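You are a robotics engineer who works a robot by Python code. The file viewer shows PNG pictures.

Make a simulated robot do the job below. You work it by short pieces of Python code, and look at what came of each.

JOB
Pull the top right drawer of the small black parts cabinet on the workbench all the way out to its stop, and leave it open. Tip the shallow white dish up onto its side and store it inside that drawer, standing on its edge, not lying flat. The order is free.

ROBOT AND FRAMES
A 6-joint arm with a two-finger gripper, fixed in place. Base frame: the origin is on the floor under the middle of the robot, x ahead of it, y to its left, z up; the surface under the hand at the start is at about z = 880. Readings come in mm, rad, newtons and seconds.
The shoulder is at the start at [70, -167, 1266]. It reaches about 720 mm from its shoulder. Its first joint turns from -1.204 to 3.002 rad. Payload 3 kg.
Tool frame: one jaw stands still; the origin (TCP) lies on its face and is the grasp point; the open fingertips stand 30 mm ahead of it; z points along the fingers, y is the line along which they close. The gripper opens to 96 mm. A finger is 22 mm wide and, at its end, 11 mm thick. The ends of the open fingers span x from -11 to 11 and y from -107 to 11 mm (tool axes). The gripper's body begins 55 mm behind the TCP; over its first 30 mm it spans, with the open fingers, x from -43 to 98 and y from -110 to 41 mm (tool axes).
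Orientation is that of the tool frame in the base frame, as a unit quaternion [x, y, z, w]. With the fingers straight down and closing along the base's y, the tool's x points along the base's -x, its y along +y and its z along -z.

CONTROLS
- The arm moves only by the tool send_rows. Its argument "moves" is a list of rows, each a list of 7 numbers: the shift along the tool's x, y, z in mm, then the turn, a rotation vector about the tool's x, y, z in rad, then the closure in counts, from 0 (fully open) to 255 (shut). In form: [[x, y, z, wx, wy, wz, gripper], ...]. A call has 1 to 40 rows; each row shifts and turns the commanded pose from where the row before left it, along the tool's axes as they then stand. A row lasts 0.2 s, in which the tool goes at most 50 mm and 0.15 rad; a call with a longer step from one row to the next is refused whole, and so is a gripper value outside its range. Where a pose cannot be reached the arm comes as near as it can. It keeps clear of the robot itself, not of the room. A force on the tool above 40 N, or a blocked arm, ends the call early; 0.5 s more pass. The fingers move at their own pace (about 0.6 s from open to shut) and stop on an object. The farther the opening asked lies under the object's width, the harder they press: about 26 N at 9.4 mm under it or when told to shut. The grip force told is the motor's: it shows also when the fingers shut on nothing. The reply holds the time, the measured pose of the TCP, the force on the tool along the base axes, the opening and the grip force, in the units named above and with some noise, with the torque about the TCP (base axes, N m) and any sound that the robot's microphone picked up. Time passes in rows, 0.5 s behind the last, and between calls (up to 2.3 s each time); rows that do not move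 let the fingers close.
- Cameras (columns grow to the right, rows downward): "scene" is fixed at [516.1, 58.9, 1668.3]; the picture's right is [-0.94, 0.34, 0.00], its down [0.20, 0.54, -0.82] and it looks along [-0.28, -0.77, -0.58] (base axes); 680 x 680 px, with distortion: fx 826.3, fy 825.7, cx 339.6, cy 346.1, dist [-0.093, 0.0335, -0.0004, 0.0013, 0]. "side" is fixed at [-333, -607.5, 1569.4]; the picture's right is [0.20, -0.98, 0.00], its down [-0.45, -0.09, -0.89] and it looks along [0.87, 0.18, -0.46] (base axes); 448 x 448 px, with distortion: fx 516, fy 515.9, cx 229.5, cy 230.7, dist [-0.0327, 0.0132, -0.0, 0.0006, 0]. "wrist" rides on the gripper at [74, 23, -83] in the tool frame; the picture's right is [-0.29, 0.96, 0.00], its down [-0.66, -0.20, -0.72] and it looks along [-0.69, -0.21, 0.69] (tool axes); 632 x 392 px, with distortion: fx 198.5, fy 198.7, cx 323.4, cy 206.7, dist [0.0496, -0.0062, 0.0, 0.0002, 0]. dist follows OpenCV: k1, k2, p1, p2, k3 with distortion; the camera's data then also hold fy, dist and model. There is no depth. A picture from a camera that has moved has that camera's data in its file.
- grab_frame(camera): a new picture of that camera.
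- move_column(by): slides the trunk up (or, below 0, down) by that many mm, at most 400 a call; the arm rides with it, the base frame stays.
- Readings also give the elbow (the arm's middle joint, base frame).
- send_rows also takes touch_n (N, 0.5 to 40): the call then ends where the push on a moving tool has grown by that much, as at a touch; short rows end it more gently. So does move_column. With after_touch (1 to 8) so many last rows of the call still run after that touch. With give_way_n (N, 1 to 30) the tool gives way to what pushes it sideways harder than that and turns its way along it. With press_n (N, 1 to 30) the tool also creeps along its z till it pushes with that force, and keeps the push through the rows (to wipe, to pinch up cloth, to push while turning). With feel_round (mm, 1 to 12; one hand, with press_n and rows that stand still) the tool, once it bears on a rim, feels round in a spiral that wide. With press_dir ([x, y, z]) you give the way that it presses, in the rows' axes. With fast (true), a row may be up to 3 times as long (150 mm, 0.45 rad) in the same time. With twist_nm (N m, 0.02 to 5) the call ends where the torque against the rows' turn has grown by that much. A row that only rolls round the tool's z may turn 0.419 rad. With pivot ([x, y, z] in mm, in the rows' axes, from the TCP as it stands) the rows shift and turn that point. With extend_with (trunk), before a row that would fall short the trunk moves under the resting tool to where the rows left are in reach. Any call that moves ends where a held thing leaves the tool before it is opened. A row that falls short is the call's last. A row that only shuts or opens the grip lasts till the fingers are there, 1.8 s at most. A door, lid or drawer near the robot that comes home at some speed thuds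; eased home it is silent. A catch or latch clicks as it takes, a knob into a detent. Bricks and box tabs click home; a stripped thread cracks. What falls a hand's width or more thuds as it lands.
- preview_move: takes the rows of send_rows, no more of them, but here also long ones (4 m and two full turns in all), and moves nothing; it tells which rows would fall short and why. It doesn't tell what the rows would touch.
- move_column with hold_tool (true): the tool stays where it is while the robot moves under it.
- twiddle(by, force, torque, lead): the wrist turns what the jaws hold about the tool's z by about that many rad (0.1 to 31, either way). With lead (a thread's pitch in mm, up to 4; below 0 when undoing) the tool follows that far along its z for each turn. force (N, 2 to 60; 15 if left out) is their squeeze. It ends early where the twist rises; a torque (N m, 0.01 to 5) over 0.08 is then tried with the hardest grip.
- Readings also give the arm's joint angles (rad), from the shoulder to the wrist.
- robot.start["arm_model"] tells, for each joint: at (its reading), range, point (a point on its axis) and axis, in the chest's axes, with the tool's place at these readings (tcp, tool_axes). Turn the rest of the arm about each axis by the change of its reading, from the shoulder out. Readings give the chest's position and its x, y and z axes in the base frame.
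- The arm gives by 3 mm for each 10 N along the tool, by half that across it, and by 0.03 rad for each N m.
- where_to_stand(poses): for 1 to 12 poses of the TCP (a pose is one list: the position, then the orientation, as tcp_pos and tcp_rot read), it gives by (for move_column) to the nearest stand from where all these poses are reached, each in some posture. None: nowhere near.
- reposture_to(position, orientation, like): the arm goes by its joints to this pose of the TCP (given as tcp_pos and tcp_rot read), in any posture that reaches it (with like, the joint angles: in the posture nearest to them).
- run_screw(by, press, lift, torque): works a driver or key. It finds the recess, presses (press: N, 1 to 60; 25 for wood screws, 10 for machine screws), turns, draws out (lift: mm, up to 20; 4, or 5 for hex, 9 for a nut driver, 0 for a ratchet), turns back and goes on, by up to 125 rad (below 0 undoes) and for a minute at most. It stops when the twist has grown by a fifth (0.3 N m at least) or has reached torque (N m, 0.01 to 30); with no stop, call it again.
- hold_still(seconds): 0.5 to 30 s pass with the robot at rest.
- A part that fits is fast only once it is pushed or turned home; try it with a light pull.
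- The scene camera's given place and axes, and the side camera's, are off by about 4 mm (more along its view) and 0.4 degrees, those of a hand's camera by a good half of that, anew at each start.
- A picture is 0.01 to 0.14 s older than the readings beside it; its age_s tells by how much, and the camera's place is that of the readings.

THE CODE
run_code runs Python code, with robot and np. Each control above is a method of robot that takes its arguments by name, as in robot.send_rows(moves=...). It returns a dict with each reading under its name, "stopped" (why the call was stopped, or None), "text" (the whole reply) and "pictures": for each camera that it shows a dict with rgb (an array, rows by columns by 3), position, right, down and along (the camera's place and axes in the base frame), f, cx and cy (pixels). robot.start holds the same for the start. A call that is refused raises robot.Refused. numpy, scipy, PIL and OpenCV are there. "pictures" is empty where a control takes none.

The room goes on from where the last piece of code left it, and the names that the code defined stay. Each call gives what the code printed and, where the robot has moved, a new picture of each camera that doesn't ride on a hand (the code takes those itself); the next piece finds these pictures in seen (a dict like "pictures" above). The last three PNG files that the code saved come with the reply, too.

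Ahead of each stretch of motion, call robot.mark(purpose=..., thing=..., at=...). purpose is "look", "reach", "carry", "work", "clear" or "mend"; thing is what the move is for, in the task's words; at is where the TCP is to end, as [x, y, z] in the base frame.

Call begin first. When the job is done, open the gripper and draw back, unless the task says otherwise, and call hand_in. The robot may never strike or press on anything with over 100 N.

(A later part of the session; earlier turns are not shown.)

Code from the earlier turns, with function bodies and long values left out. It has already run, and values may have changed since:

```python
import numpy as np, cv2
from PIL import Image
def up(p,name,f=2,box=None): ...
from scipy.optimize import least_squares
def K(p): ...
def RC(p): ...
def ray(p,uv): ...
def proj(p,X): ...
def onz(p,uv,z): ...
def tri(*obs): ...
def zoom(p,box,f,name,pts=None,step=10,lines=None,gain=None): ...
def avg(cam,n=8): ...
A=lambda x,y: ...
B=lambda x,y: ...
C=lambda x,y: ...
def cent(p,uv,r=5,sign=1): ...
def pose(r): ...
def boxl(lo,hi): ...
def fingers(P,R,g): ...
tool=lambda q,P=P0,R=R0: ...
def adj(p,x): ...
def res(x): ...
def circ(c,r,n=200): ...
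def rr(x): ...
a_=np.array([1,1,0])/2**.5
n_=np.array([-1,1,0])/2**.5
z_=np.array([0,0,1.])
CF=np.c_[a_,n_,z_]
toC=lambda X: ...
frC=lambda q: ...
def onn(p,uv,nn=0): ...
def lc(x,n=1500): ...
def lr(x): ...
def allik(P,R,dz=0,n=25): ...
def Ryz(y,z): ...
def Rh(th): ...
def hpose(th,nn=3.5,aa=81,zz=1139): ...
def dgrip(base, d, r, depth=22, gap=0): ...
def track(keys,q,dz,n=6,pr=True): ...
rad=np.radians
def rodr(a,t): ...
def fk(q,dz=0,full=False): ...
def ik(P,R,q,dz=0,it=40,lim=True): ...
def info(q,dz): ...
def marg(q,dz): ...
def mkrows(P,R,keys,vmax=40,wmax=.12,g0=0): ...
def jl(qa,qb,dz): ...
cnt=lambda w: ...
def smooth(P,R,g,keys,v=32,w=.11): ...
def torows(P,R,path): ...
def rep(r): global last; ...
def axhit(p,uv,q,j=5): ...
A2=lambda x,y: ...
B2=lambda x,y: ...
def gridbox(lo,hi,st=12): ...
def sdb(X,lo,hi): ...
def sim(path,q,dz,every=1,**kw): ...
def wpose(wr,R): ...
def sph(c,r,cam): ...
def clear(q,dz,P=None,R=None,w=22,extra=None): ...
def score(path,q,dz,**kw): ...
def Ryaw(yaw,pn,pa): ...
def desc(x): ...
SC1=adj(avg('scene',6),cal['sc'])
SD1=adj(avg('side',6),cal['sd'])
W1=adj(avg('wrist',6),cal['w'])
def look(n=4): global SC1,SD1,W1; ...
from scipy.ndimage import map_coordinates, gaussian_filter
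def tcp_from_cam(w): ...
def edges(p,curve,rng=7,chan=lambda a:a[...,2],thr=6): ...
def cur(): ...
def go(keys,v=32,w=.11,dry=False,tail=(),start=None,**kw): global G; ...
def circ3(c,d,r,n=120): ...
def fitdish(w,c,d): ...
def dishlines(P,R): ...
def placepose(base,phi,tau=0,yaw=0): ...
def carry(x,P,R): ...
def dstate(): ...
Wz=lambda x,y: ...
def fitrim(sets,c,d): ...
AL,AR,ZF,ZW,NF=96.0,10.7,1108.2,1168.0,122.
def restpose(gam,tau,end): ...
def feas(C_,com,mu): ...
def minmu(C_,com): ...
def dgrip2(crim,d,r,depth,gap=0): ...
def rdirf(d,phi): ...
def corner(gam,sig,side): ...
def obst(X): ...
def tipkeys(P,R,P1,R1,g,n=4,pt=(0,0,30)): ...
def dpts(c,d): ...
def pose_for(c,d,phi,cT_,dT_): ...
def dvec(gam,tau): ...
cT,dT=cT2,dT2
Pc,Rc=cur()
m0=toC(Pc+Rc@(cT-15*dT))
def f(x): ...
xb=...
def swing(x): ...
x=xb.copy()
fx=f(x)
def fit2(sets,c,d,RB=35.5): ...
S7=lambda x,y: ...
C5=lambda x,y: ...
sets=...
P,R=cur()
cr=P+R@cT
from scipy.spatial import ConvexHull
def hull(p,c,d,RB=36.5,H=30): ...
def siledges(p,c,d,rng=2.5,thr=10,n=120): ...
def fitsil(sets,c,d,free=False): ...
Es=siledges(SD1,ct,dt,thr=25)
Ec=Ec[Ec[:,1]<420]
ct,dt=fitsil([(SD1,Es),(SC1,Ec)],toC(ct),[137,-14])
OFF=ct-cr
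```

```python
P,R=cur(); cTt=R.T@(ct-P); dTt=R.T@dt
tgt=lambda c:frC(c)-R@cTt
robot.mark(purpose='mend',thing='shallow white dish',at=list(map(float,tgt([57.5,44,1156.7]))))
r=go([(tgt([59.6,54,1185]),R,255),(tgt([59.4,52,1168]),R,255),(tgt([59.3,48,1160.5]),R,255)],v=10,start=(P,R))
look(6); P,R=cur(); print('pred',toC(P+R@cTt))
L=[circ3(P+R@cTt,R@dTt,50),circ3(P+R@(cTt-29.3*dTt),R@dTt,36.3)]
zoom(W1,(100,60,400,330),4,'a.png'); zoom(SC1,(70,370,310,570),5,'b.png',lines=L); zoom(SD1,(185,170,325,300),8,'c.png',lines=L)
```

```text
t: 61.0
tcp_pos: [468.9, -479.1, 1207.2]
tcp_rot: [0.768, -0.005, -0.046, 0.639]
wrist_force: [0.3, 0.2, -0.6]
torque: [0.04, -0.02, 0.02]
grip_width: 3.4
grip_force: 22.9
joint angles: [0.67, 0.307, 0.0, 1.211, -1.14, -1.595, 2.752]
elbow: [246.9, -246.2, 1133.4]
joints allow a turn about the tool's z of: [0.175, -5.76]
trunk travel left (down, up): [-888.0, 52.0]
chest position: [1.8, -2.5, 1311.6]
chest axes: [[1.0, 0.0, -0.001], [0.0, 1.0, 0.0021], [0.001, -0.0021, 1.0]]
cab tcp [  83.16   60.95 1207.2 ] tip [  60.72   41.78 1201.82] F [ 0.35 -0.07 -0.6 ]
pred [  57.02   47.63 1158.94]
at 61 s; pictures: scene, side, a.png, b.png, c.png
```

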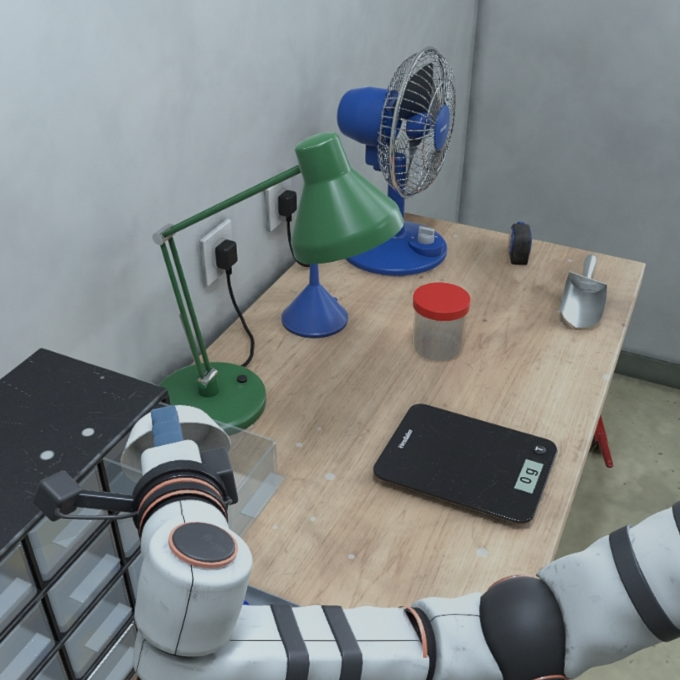

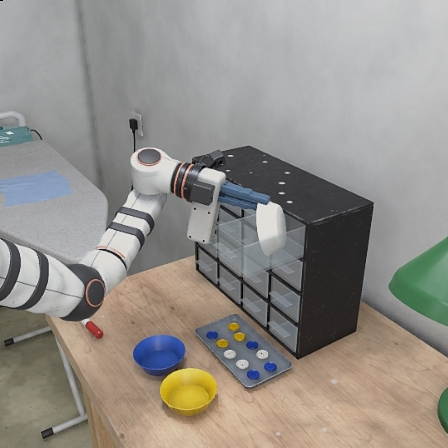

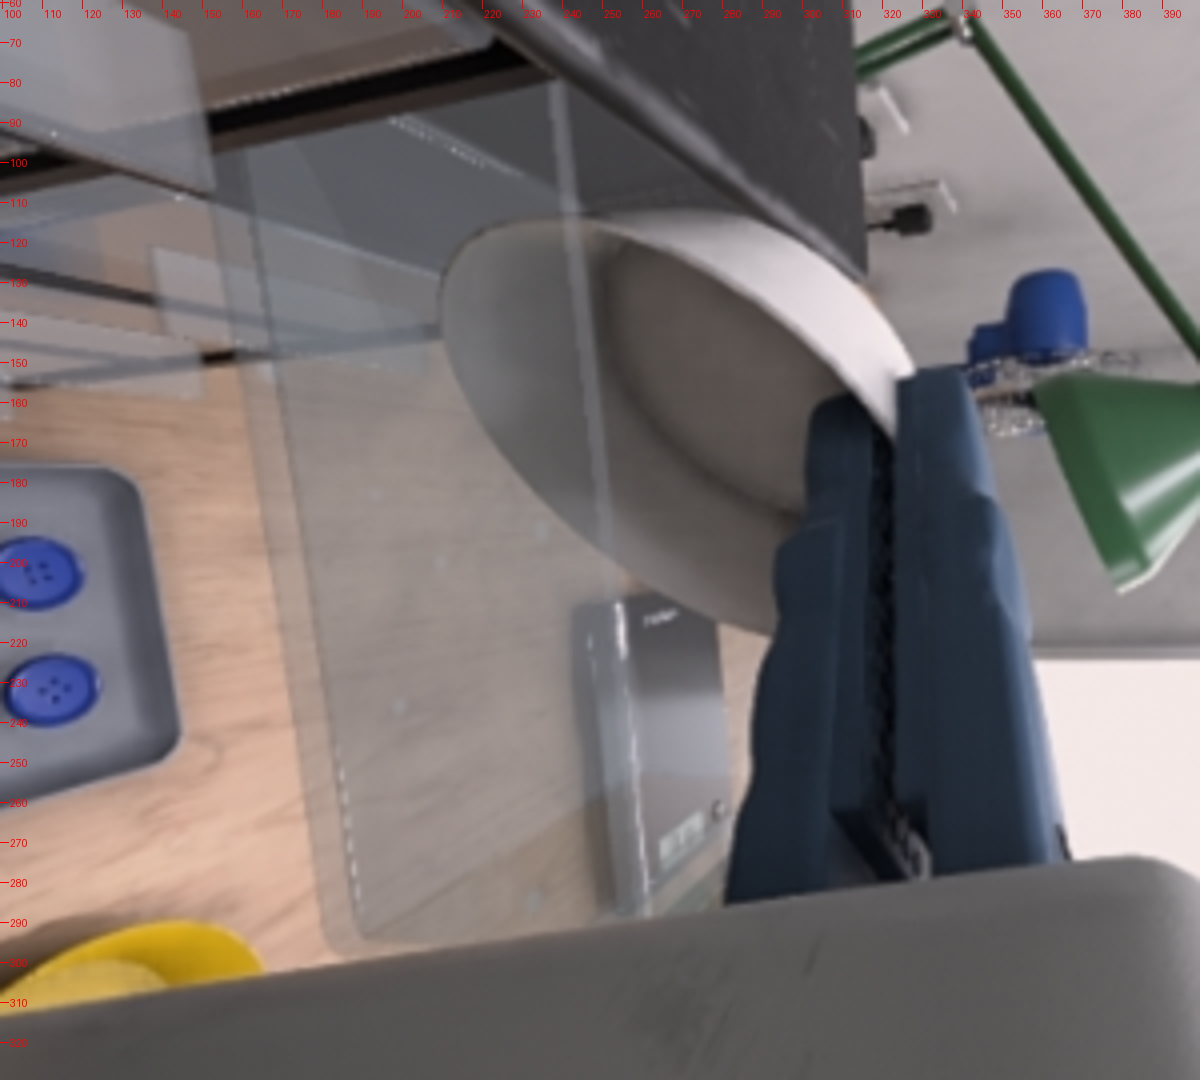

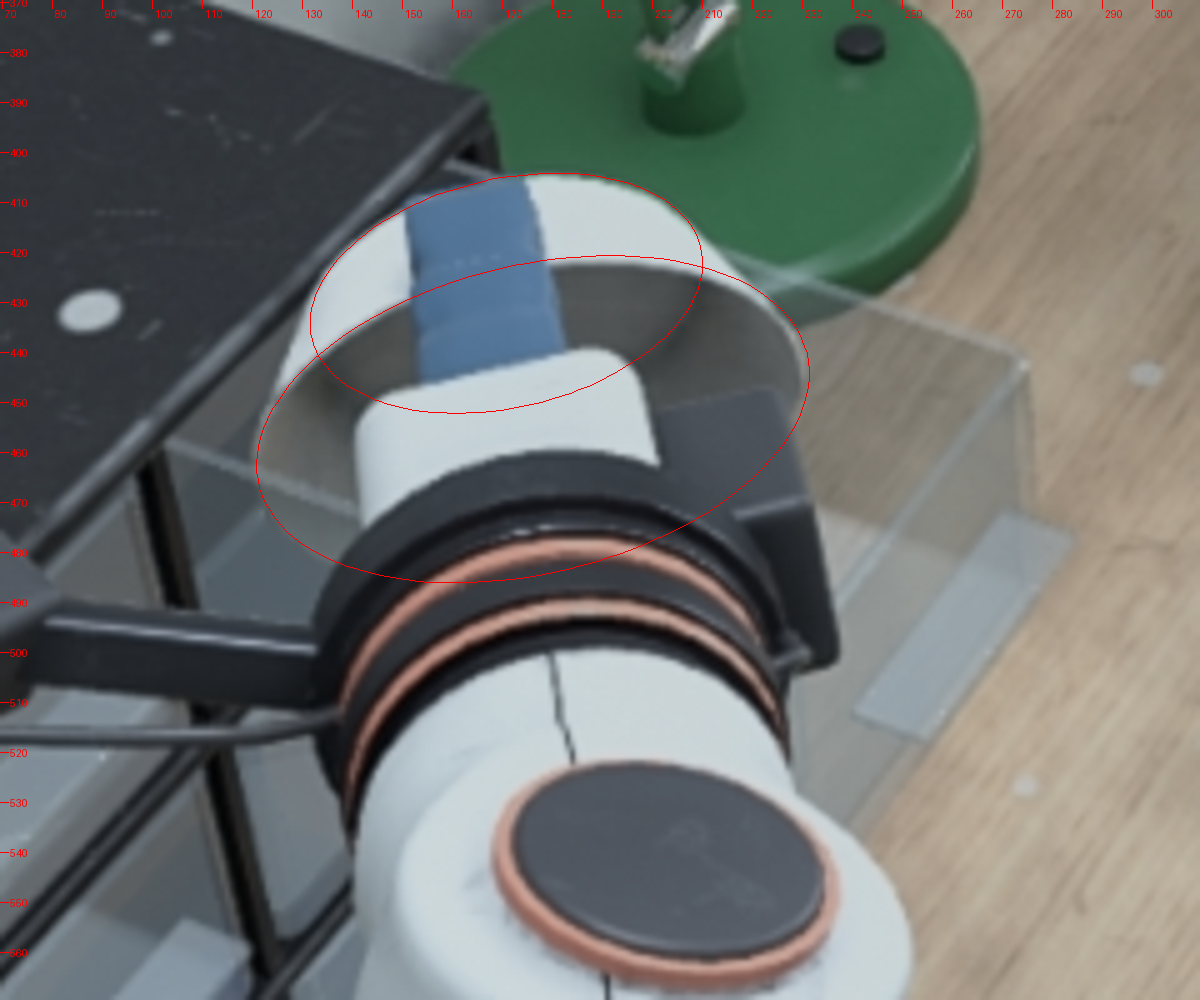

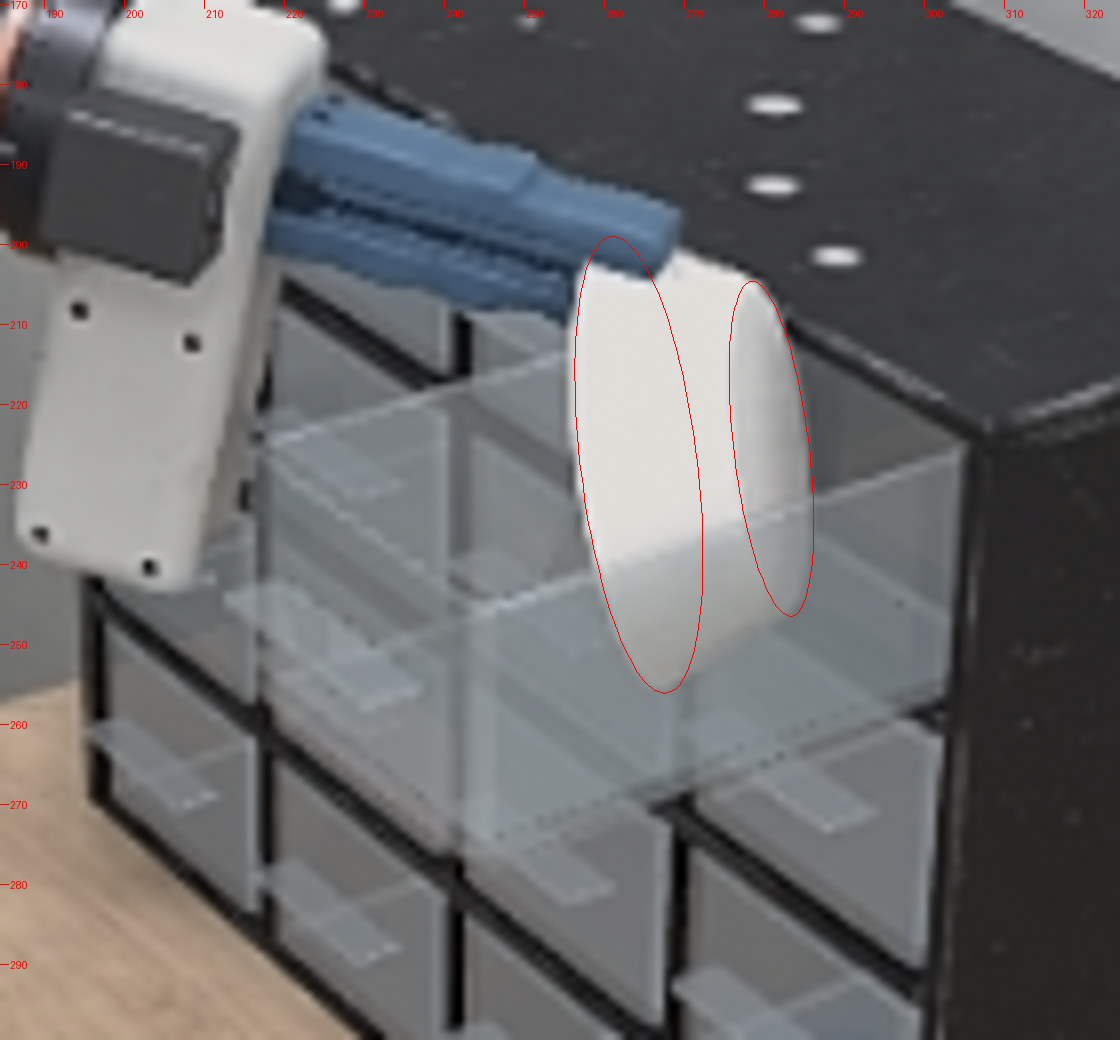

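```python
def truefit(c,d,show=True):
    for k in range(2):
        Es=siledges(SD1,c,d,thr=7); Ec=siledges(SC1,c,d,3,thr=15)
        gam=np.degrees(np.arctan2((d@CF)[1],-(d@CF)[0])); tau=np.degrees(np.arcsin(d[2]))
        c,d=fitsil([(SD1,Es),(SC1,Ec)],toC(c),[gam,tau])
    if show:
        L=[circ3(c,d,50),circ3(c-29.3*d,d,36.3)]
        zoom(W1,(180,60,380,260),5,'a.png'); zoom(SC1,(90,380,290,560),5,'b.png',lines=L); zoom(SD1,(205,175,315,285),9,'c.png',lines=L)
    return c,d
ct,dt=truefit(P+R@cTt,R@dTt,False)
r=robot.send_rows(moves=[[*map(float,R.T@(-n_*.6)),0,0,0,255]]*12,touch_n=2); rep(r)
look(6); P,R=cur(); ct,dt=truefit(P+R@cTt,R@dTt)
```

```text
[  58.5    47.83 1159.57  137.19  -14.25] res 0.1622493305329158
[  58.53   47.85 1159.59  137.15  -14.23] res 0.18623663319687012
t: 62.8
tcp_pos: [470.8, -480.4, 1209.1]
tcp_rot: [0.768, -0.005, -0.046, 0.639]
wrist_force: [-1.2, 1.4, -0.1]
torque: [0.02, 0.03, -0.01]
grip_width: 3.4
grip_force: 22.4
joint angles: [0.684, 0.311, 0.0, 1.192, -1.136, -1.588, 2.756]
elbow: [250.8, -247.5, 1134.1]
joints allow a turn about the tool's z of: [0.175, -5.76]
trunk travel left (down, up): [-888.0, 52.0]
chest position: [1.5, -2.1, 1311.6]
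chest axes: [[1.0, 0.0, -0.0008], [0.0, 1.0, 0.0017], [0.0008, -0.0017, 1.0]]
stopped in row 6: the force on the tool changed by as much as was asked; the commanded pose now lies on the row's line, as far along as the tool got
cab tcp [  83.58   58.69 1209.1 ] tip [  61.14   39.52 1203.72] F [ 0.14  1.84 -0.1 ]
[  58.54   45.18 1160.7   137.08  -13.67] res 0.14082221836177666
[  58.56   45.18 1160.69  137.1   -13.6 ] res 0.12550575223278315
at 63 s; pictures: scene, side, a.png, b.png, c.png
```

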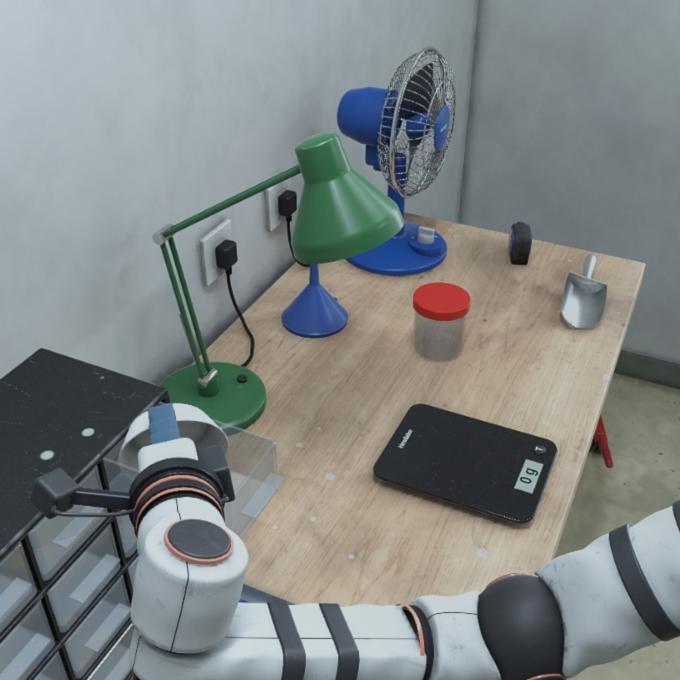

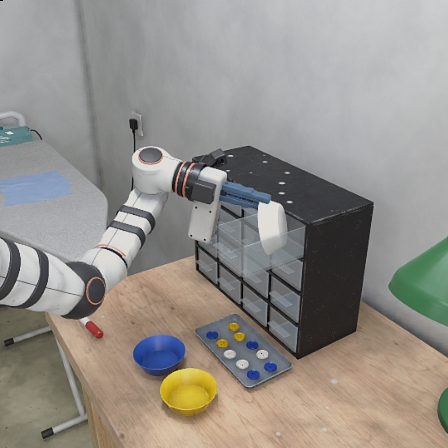

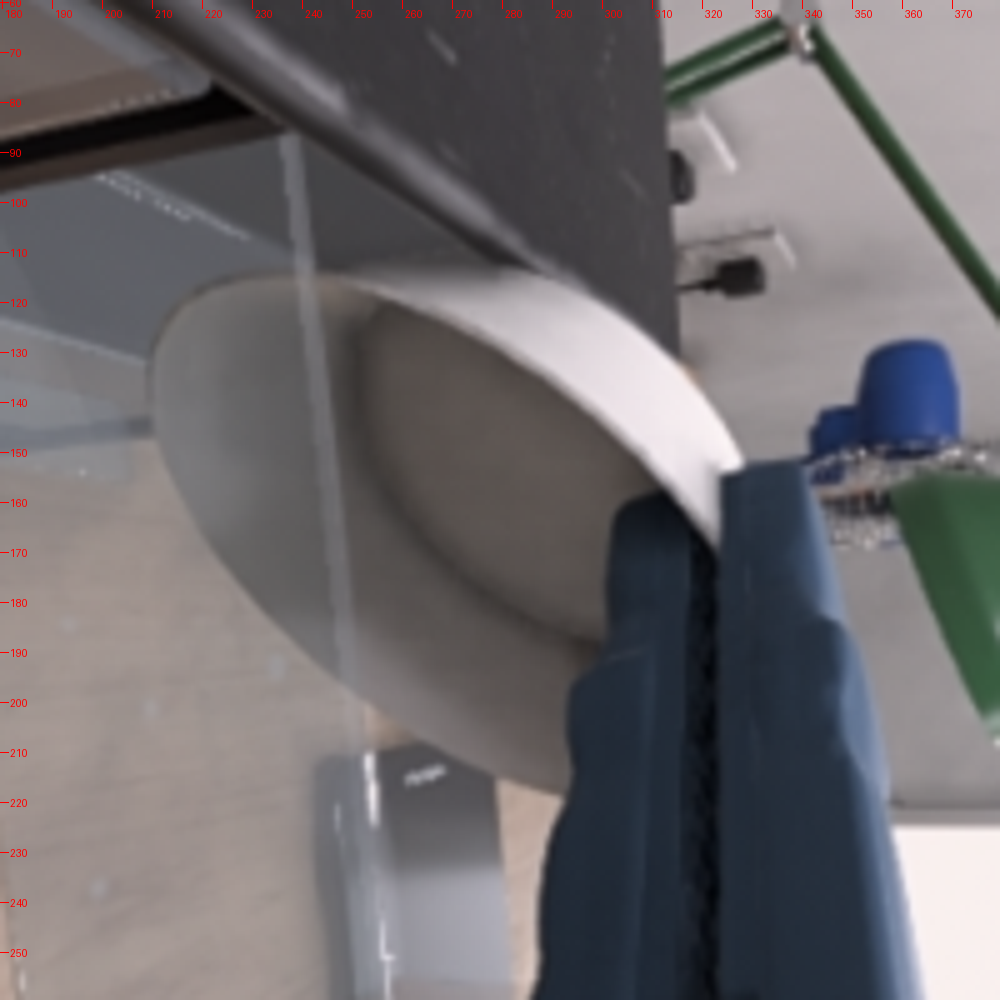

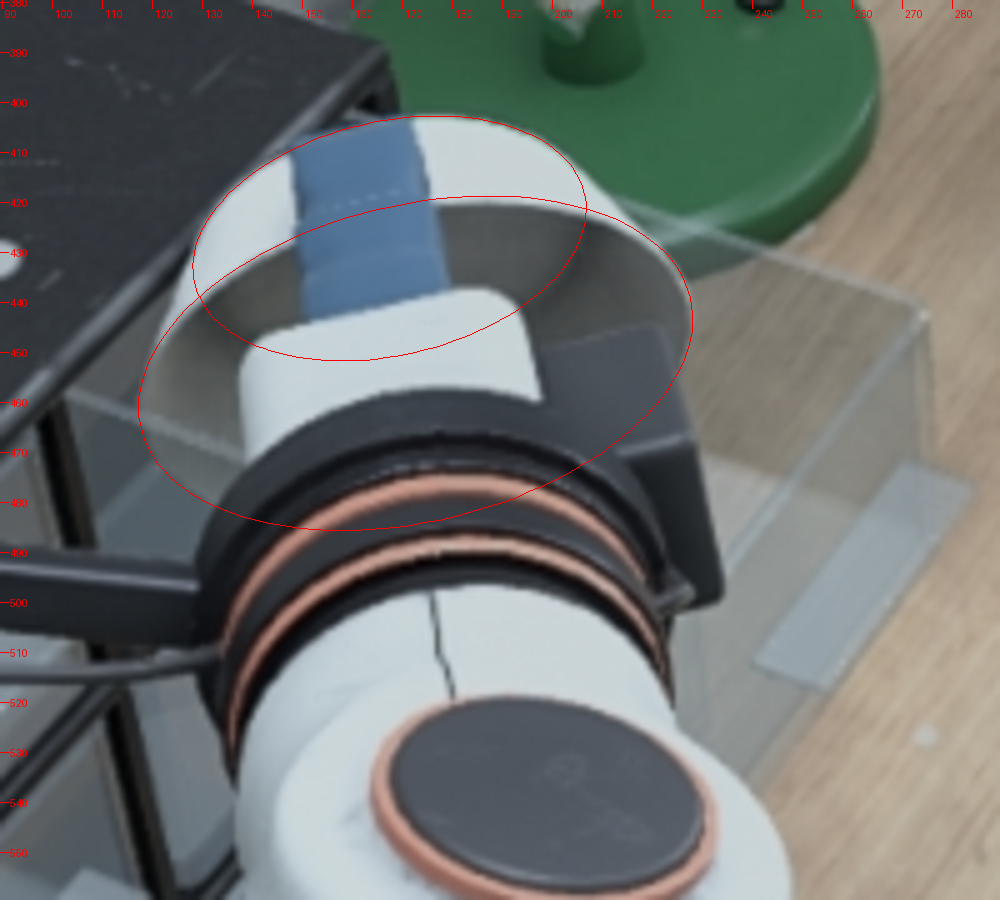

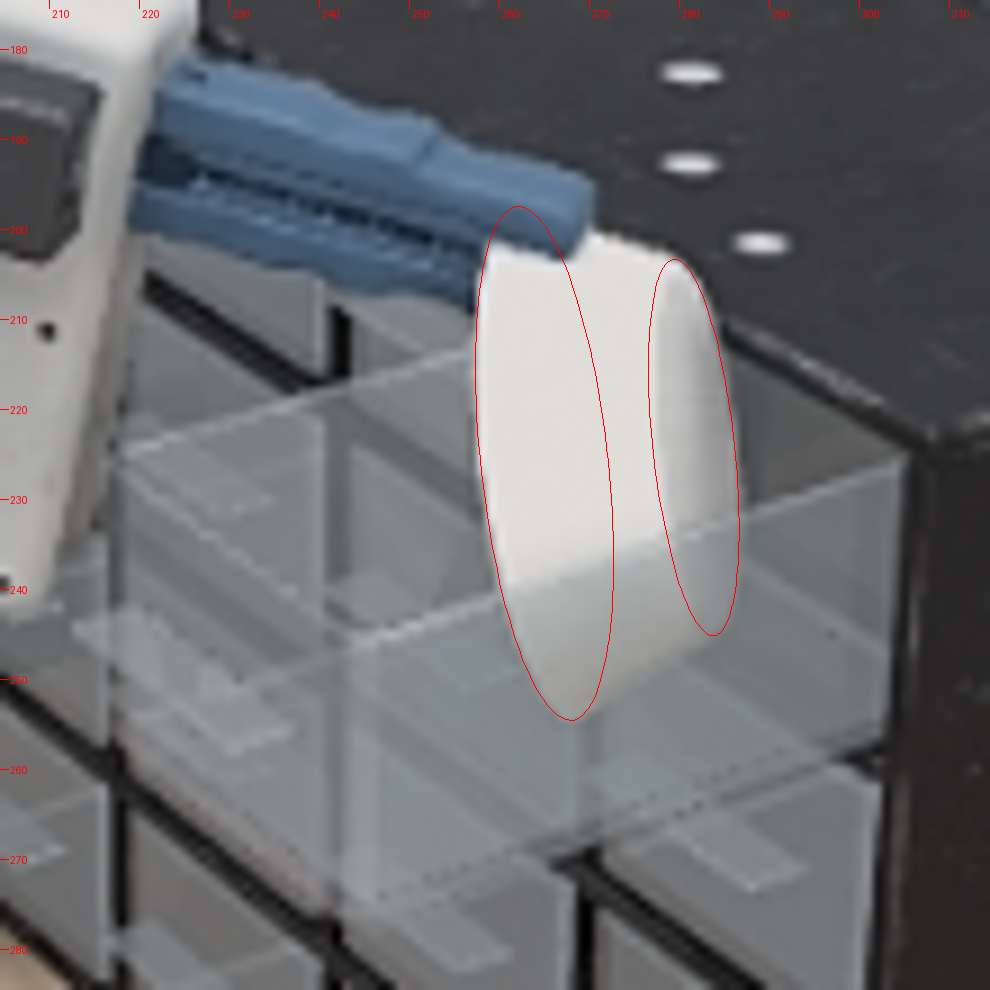

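```python
v=(-.28*a_-.25*n_-z_)*.6
r=robot.send_rows(moves=[[*map(float,R.T@v),0,0,0,255]]*12,touch_n=2.5); rep(r)
r=robot.hold_still(seconds=.6); print(r['text'])
look(6); P,R=cur(); ct,dt=truefit(P+R@cTt,R@dTt)
```

```text
t: 65.4
tcp_pos: [470.2, -482.3, 1206.0]
tcp_rot: [0.767, -0.005, -0.045, 0.64]
wrist_force: [0.3, 0.4, 1.2]
torque: [0.01, -0.01, 0.03]
grip_width: 3.4
grip_force: 22.3
joint angles: [0.675, 0.312, 0.0, 1.19, -1.134, -1.585, 2.766]
elbow: [250.4, -248.7, 1133.9]
joints allow a turn about the tool's z of: [0.175, -5.76]
trunk travel left (down, up): [-888.0, 52.0]
chest position: [1.8, -2.2, 1311.6]
chest axes: [[1.0, 0.0, -0.001], [0.0, 1.0, 0.0018], [0.001, -0.0018, 1.0]]
stopped in row 11: the force on the tool changed by as much as was asked; the commanded pose now lies on the row's line, as far along as the tool got
cab tcp [  81.81   57.77 1206.  ] tip [  59.39   38.55 1200.7 ] F [0.49 0.07 1.2 ]
t: 66.0
tcp_pos: [470.2, -482.3, 1206.0]
tcp_rot: [0.767, -0.005, -0.045, 0.64]
wrist_force: [0.4, 0.2, 0.9]
mean force: [0.51, 0.38, 0.23]
torque: [0.03, -0.04, 0.02]
grip_width: 3.4
grip_force: 22.1
joint angles: [0.675, 0.312, 0.0, 1.19, -1.134, -1.585, 2.766]
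elbow: [250.4, -248.7, 1133.9]
trunk travel left (down, up): [-888.0, 52.0]
chest position: [1.8, -2.2, 1311.6]
chest axes: [[1.0, 0.0, -0.001], [0.0, 1.0, 0.0018], [0.001, -0.0018, 1.0]]
[  57.6    44.03 1157.11  137.08  -13.78] res 0.14503861851096644
[  57.62   44.05 1157.14  137.06  -13.81] res 0.17090392402033672
at 66 s; pictures: scene, side, a.png, b.png, c.png
```

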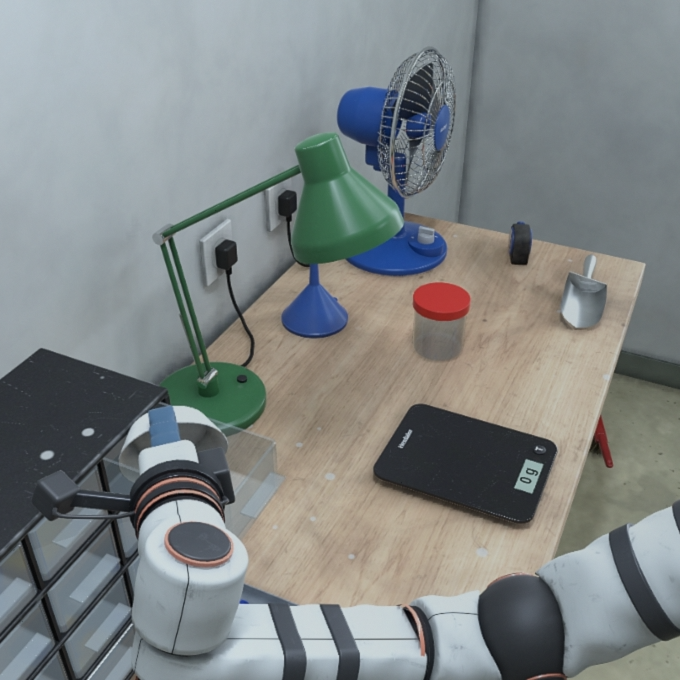

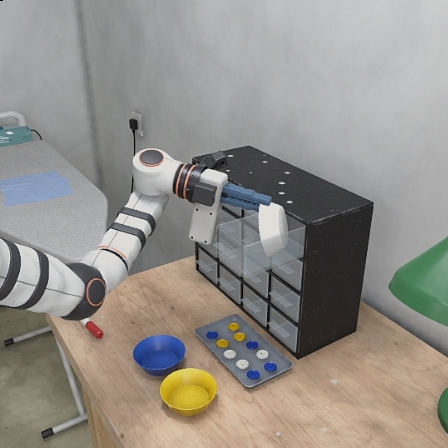

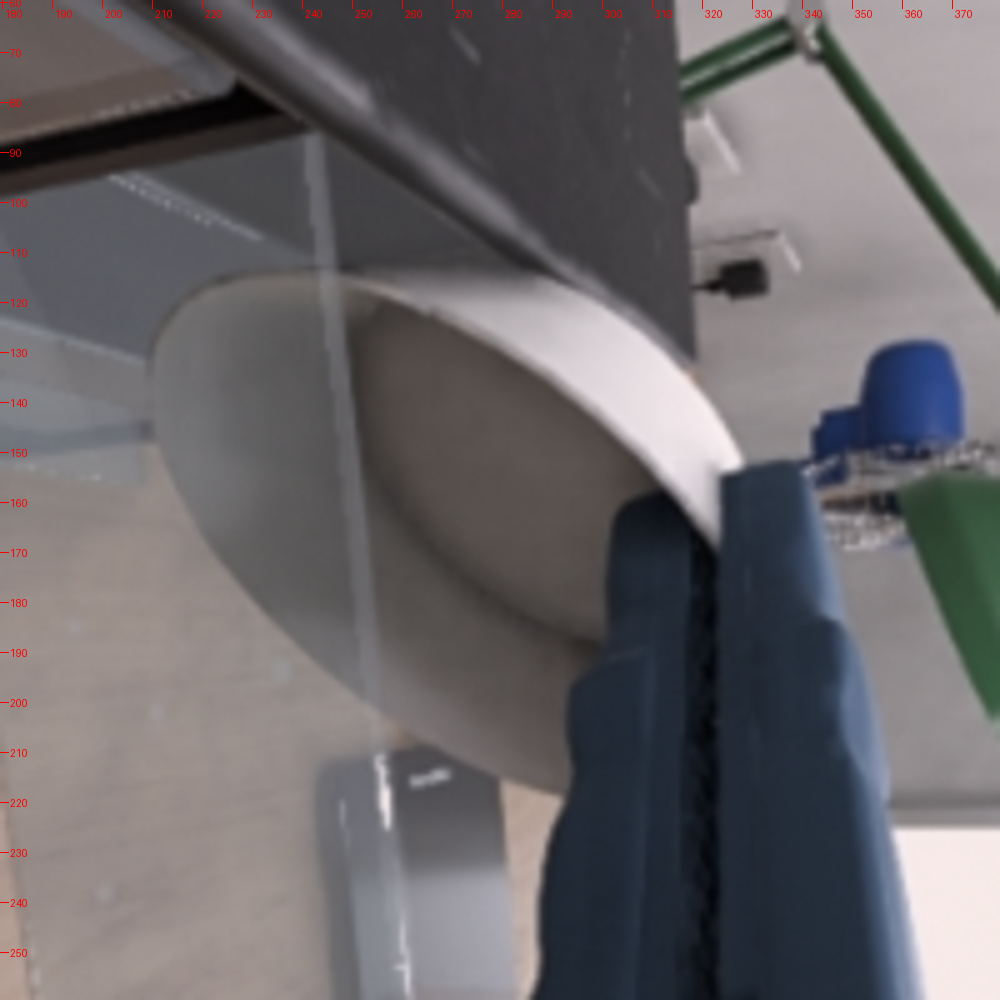

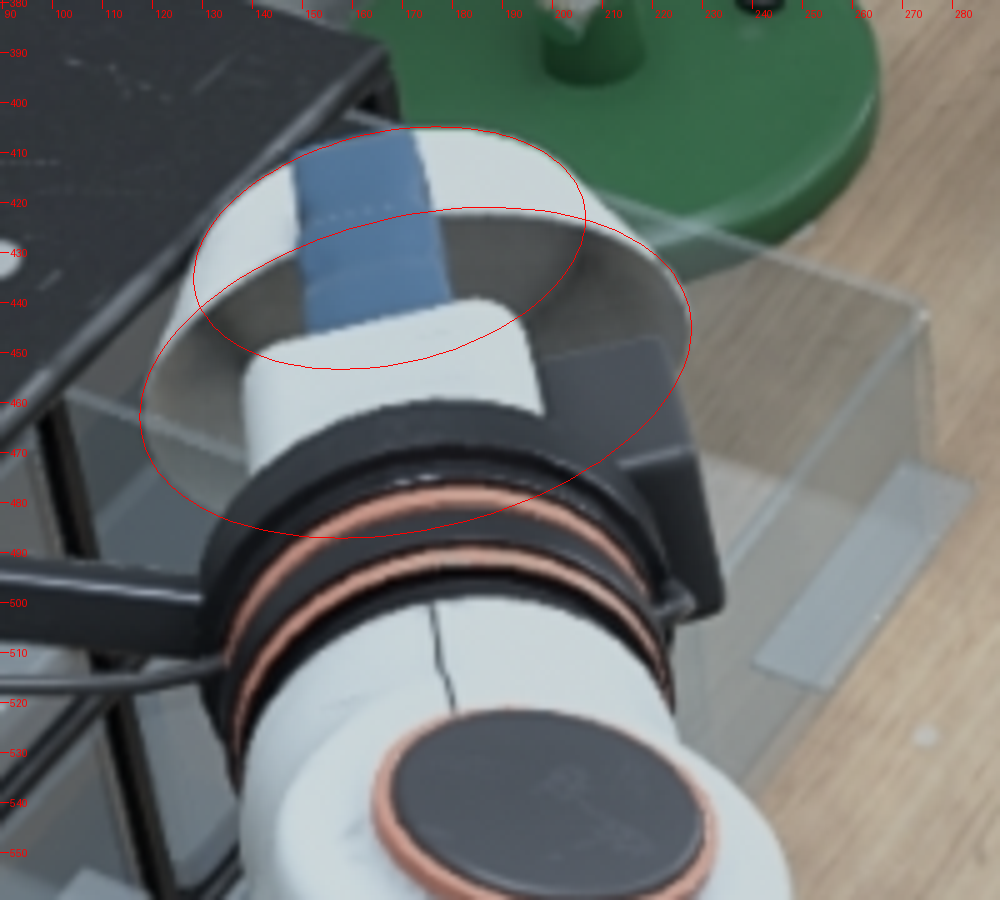

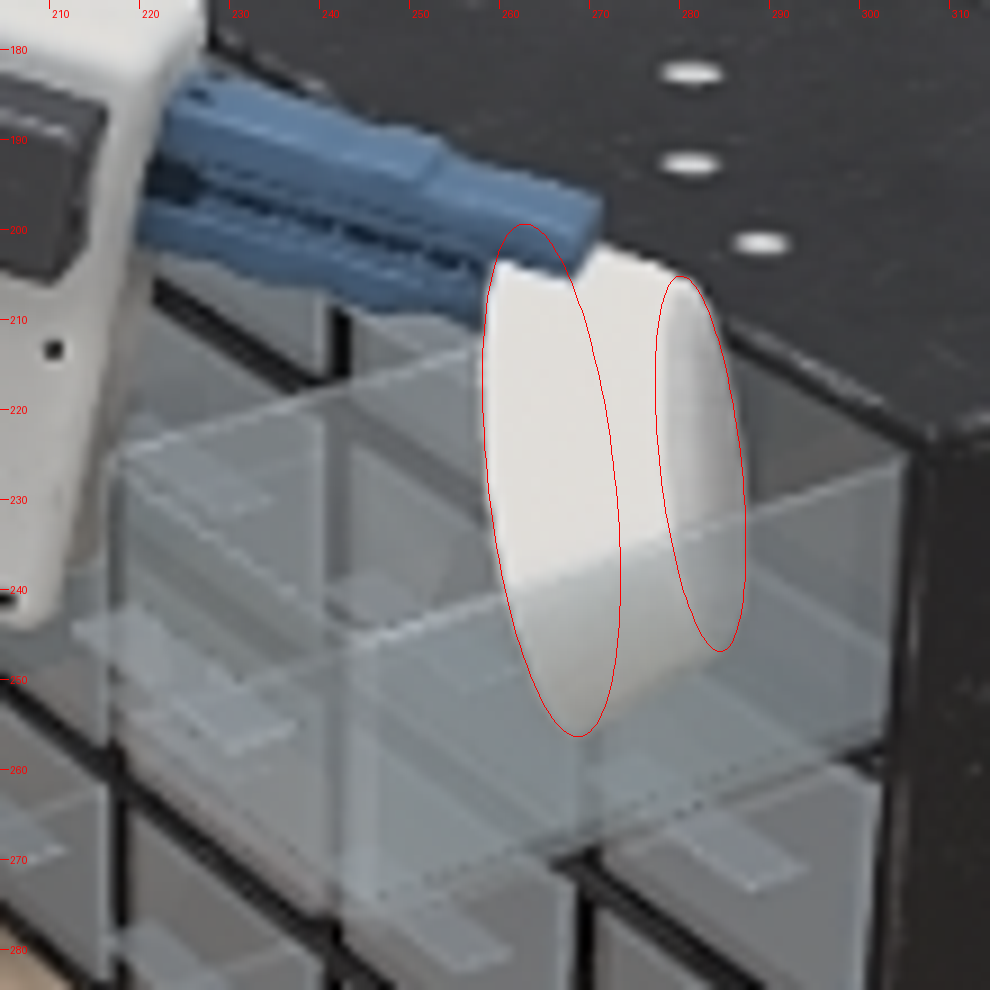

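```python
robot.mark(purpose='clear',thing='shallow white dish',at=list(map(float,P+R@[0,2.5,0])))
G=cnt(9.5)
r=robot.send_rows(moves=[[0,0,0,0,0,0,G],[0,1,0,0,0,0,G],[0,1.5,0,0,0,0,G]]); rep(r)
look(6); ct1,dt1=truefit(ct,dt)
```

```text
t: 67.2
tcp_pos: [471.0, -481.8, 1207.5]
tcp_rot: [0.767, -0.005, -0.045, 0.64]
wrist_force: [0.9, 0.7, 1.2]
torque: [-0.05, -0.02, 0.01]
grip_width: 9.9
grip_force: 0.1
joint angles: [0.679, 0.314, 0.0, 1.196, -1.134, -1.587, 2.759]
elbow: [247.7, -248.8, 1132.3]
joints allow a turn about the tool's z of: [0.175, -5.76]
trunk travel left (down, up): [-888.0, 52.0]
chest position: [1.8, -2.1, 1311.6]
chest axes: [[1.0, 0.0, -0.001], [0.0, 1.0, 0.0018], [0.001, -0.0018, 1.0]]
cab tcp [  82.73   57.56 1207.5 ] tip [  60.31   38.34 1202.2 ] F [ 1.13 -0.14  1.2 ]
[  56.24   44.86 1156.99  143.18  -10.33] res 0.14091093210731742
[  56.25   44.81 1157.04  142.95  -10.56] res 0.17405909453951907
at 67 s; pictures: scene, side, a.png, b.png, c.png
```

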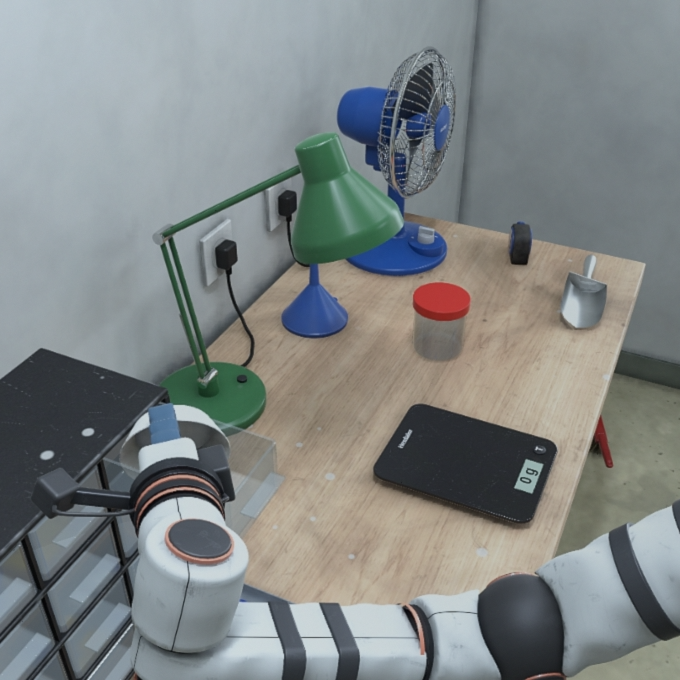

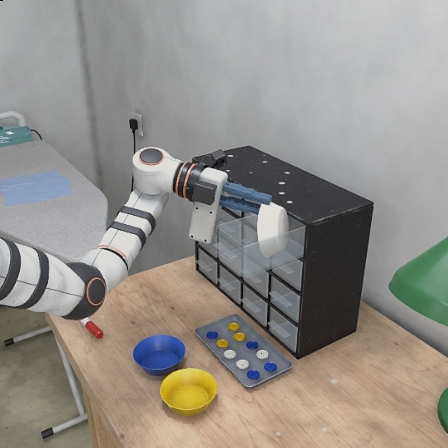

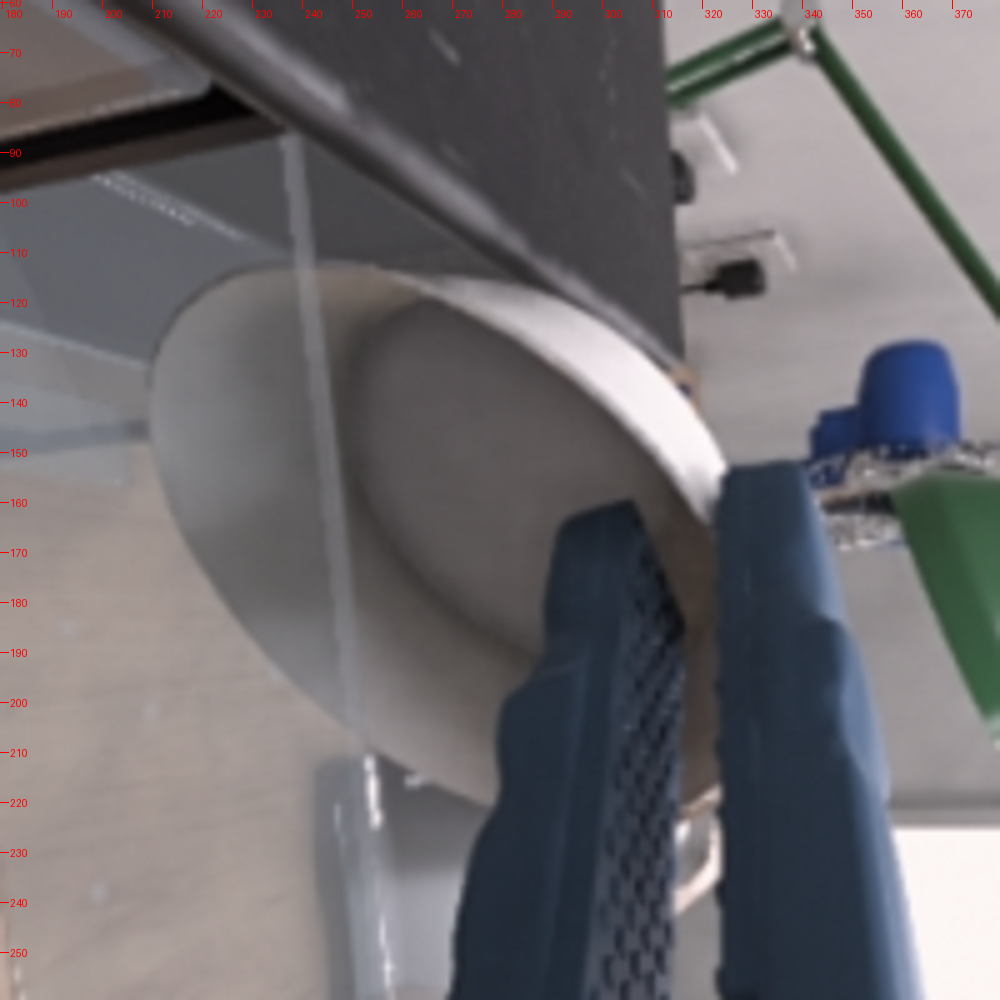

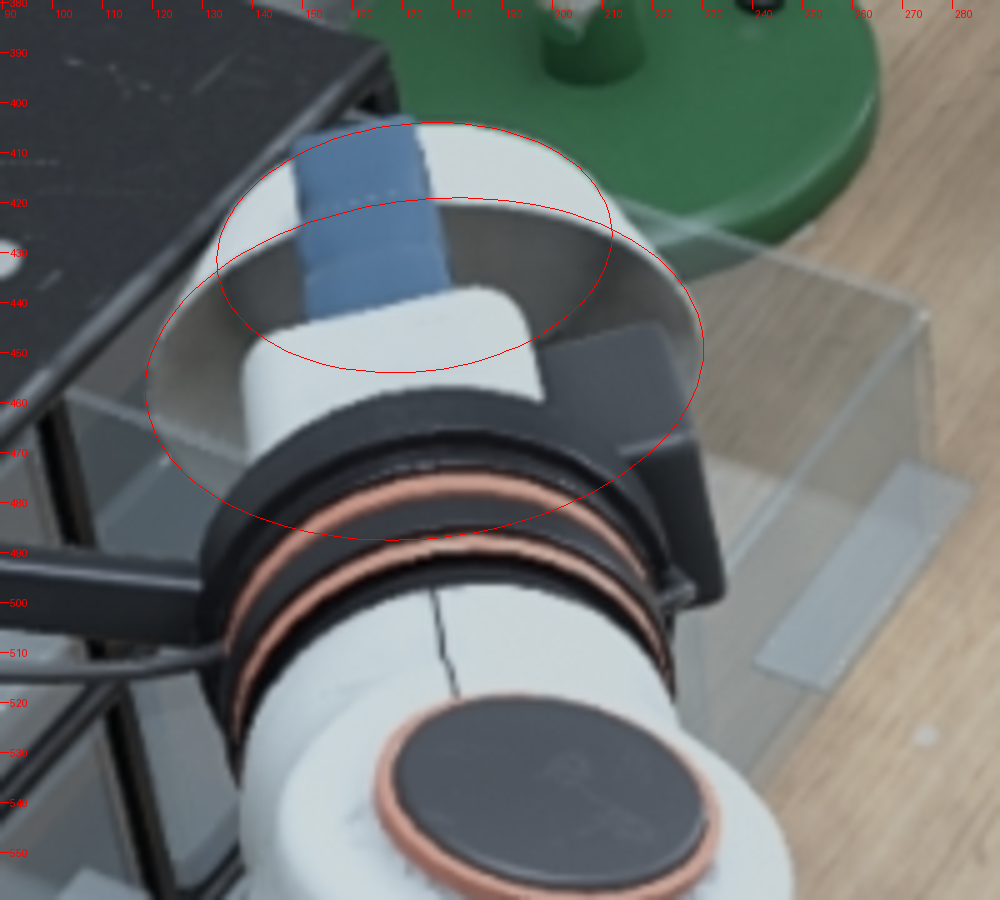

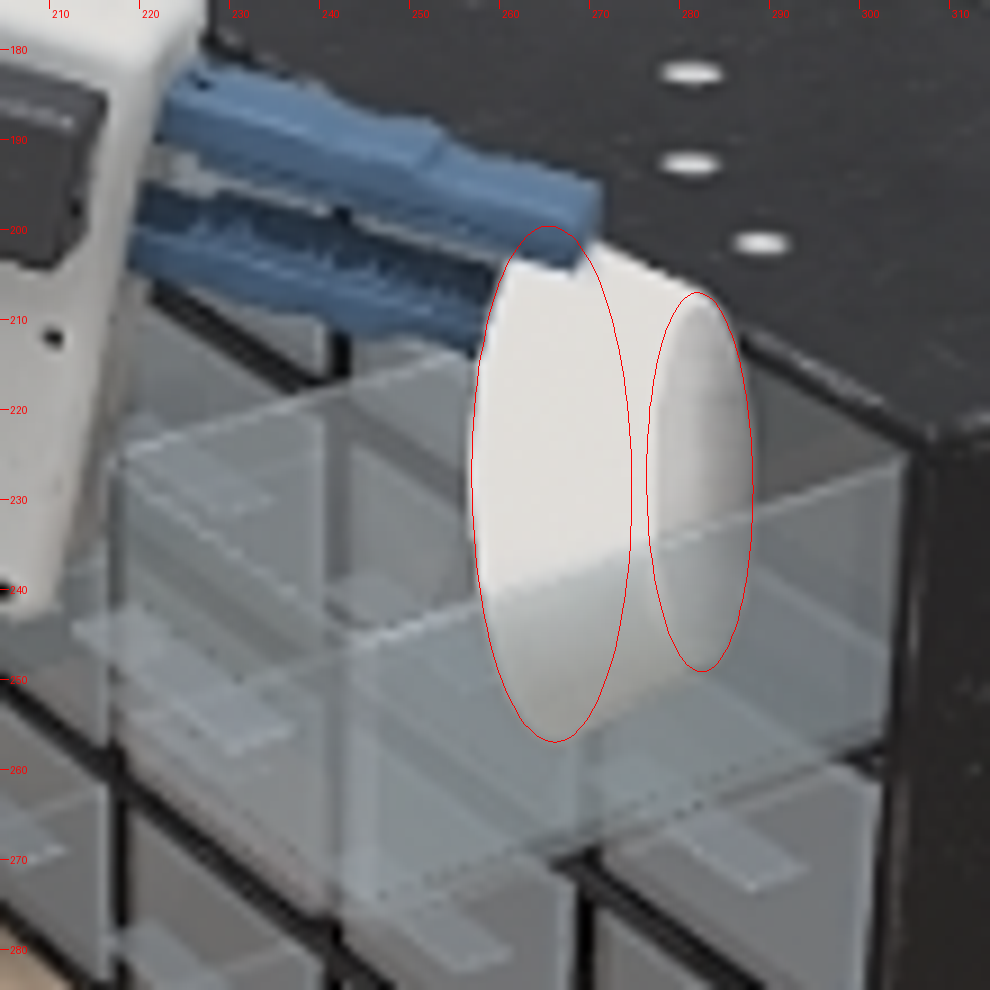

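```python
Wa,SCa,SDa=W1,SC1,SD1
r=robot.hold_still(seconds=3); print(r['mean force'],r['t'])
look(6); ct2,dt2=truefit(ct1,dt1)
df=lambda p,q,b:np.clip(128+4*(p['rgb'].astype(float)/p['rgb'].mean()-q['rgb'].astype(float)/q['rgb'].mean())*128,0,255).astype('uint8')[b[1]:b[3],b[0]:b[2]]
Image.fromarray(df(W1,Wa,(180,60,380,260))).resize((800,800)).save('b.png')
```

```text
[0.46, 0.3, 1.68] 70.2
[  56.15   44.86 1156.97  142.98  -10.55] res 0.16171709192821027
[  56.14   44.85 1156.97  142.98  -10.55] res 0.1950367028833
at 70 s; pictures: scene, side, a.png, c.png, b.png
```

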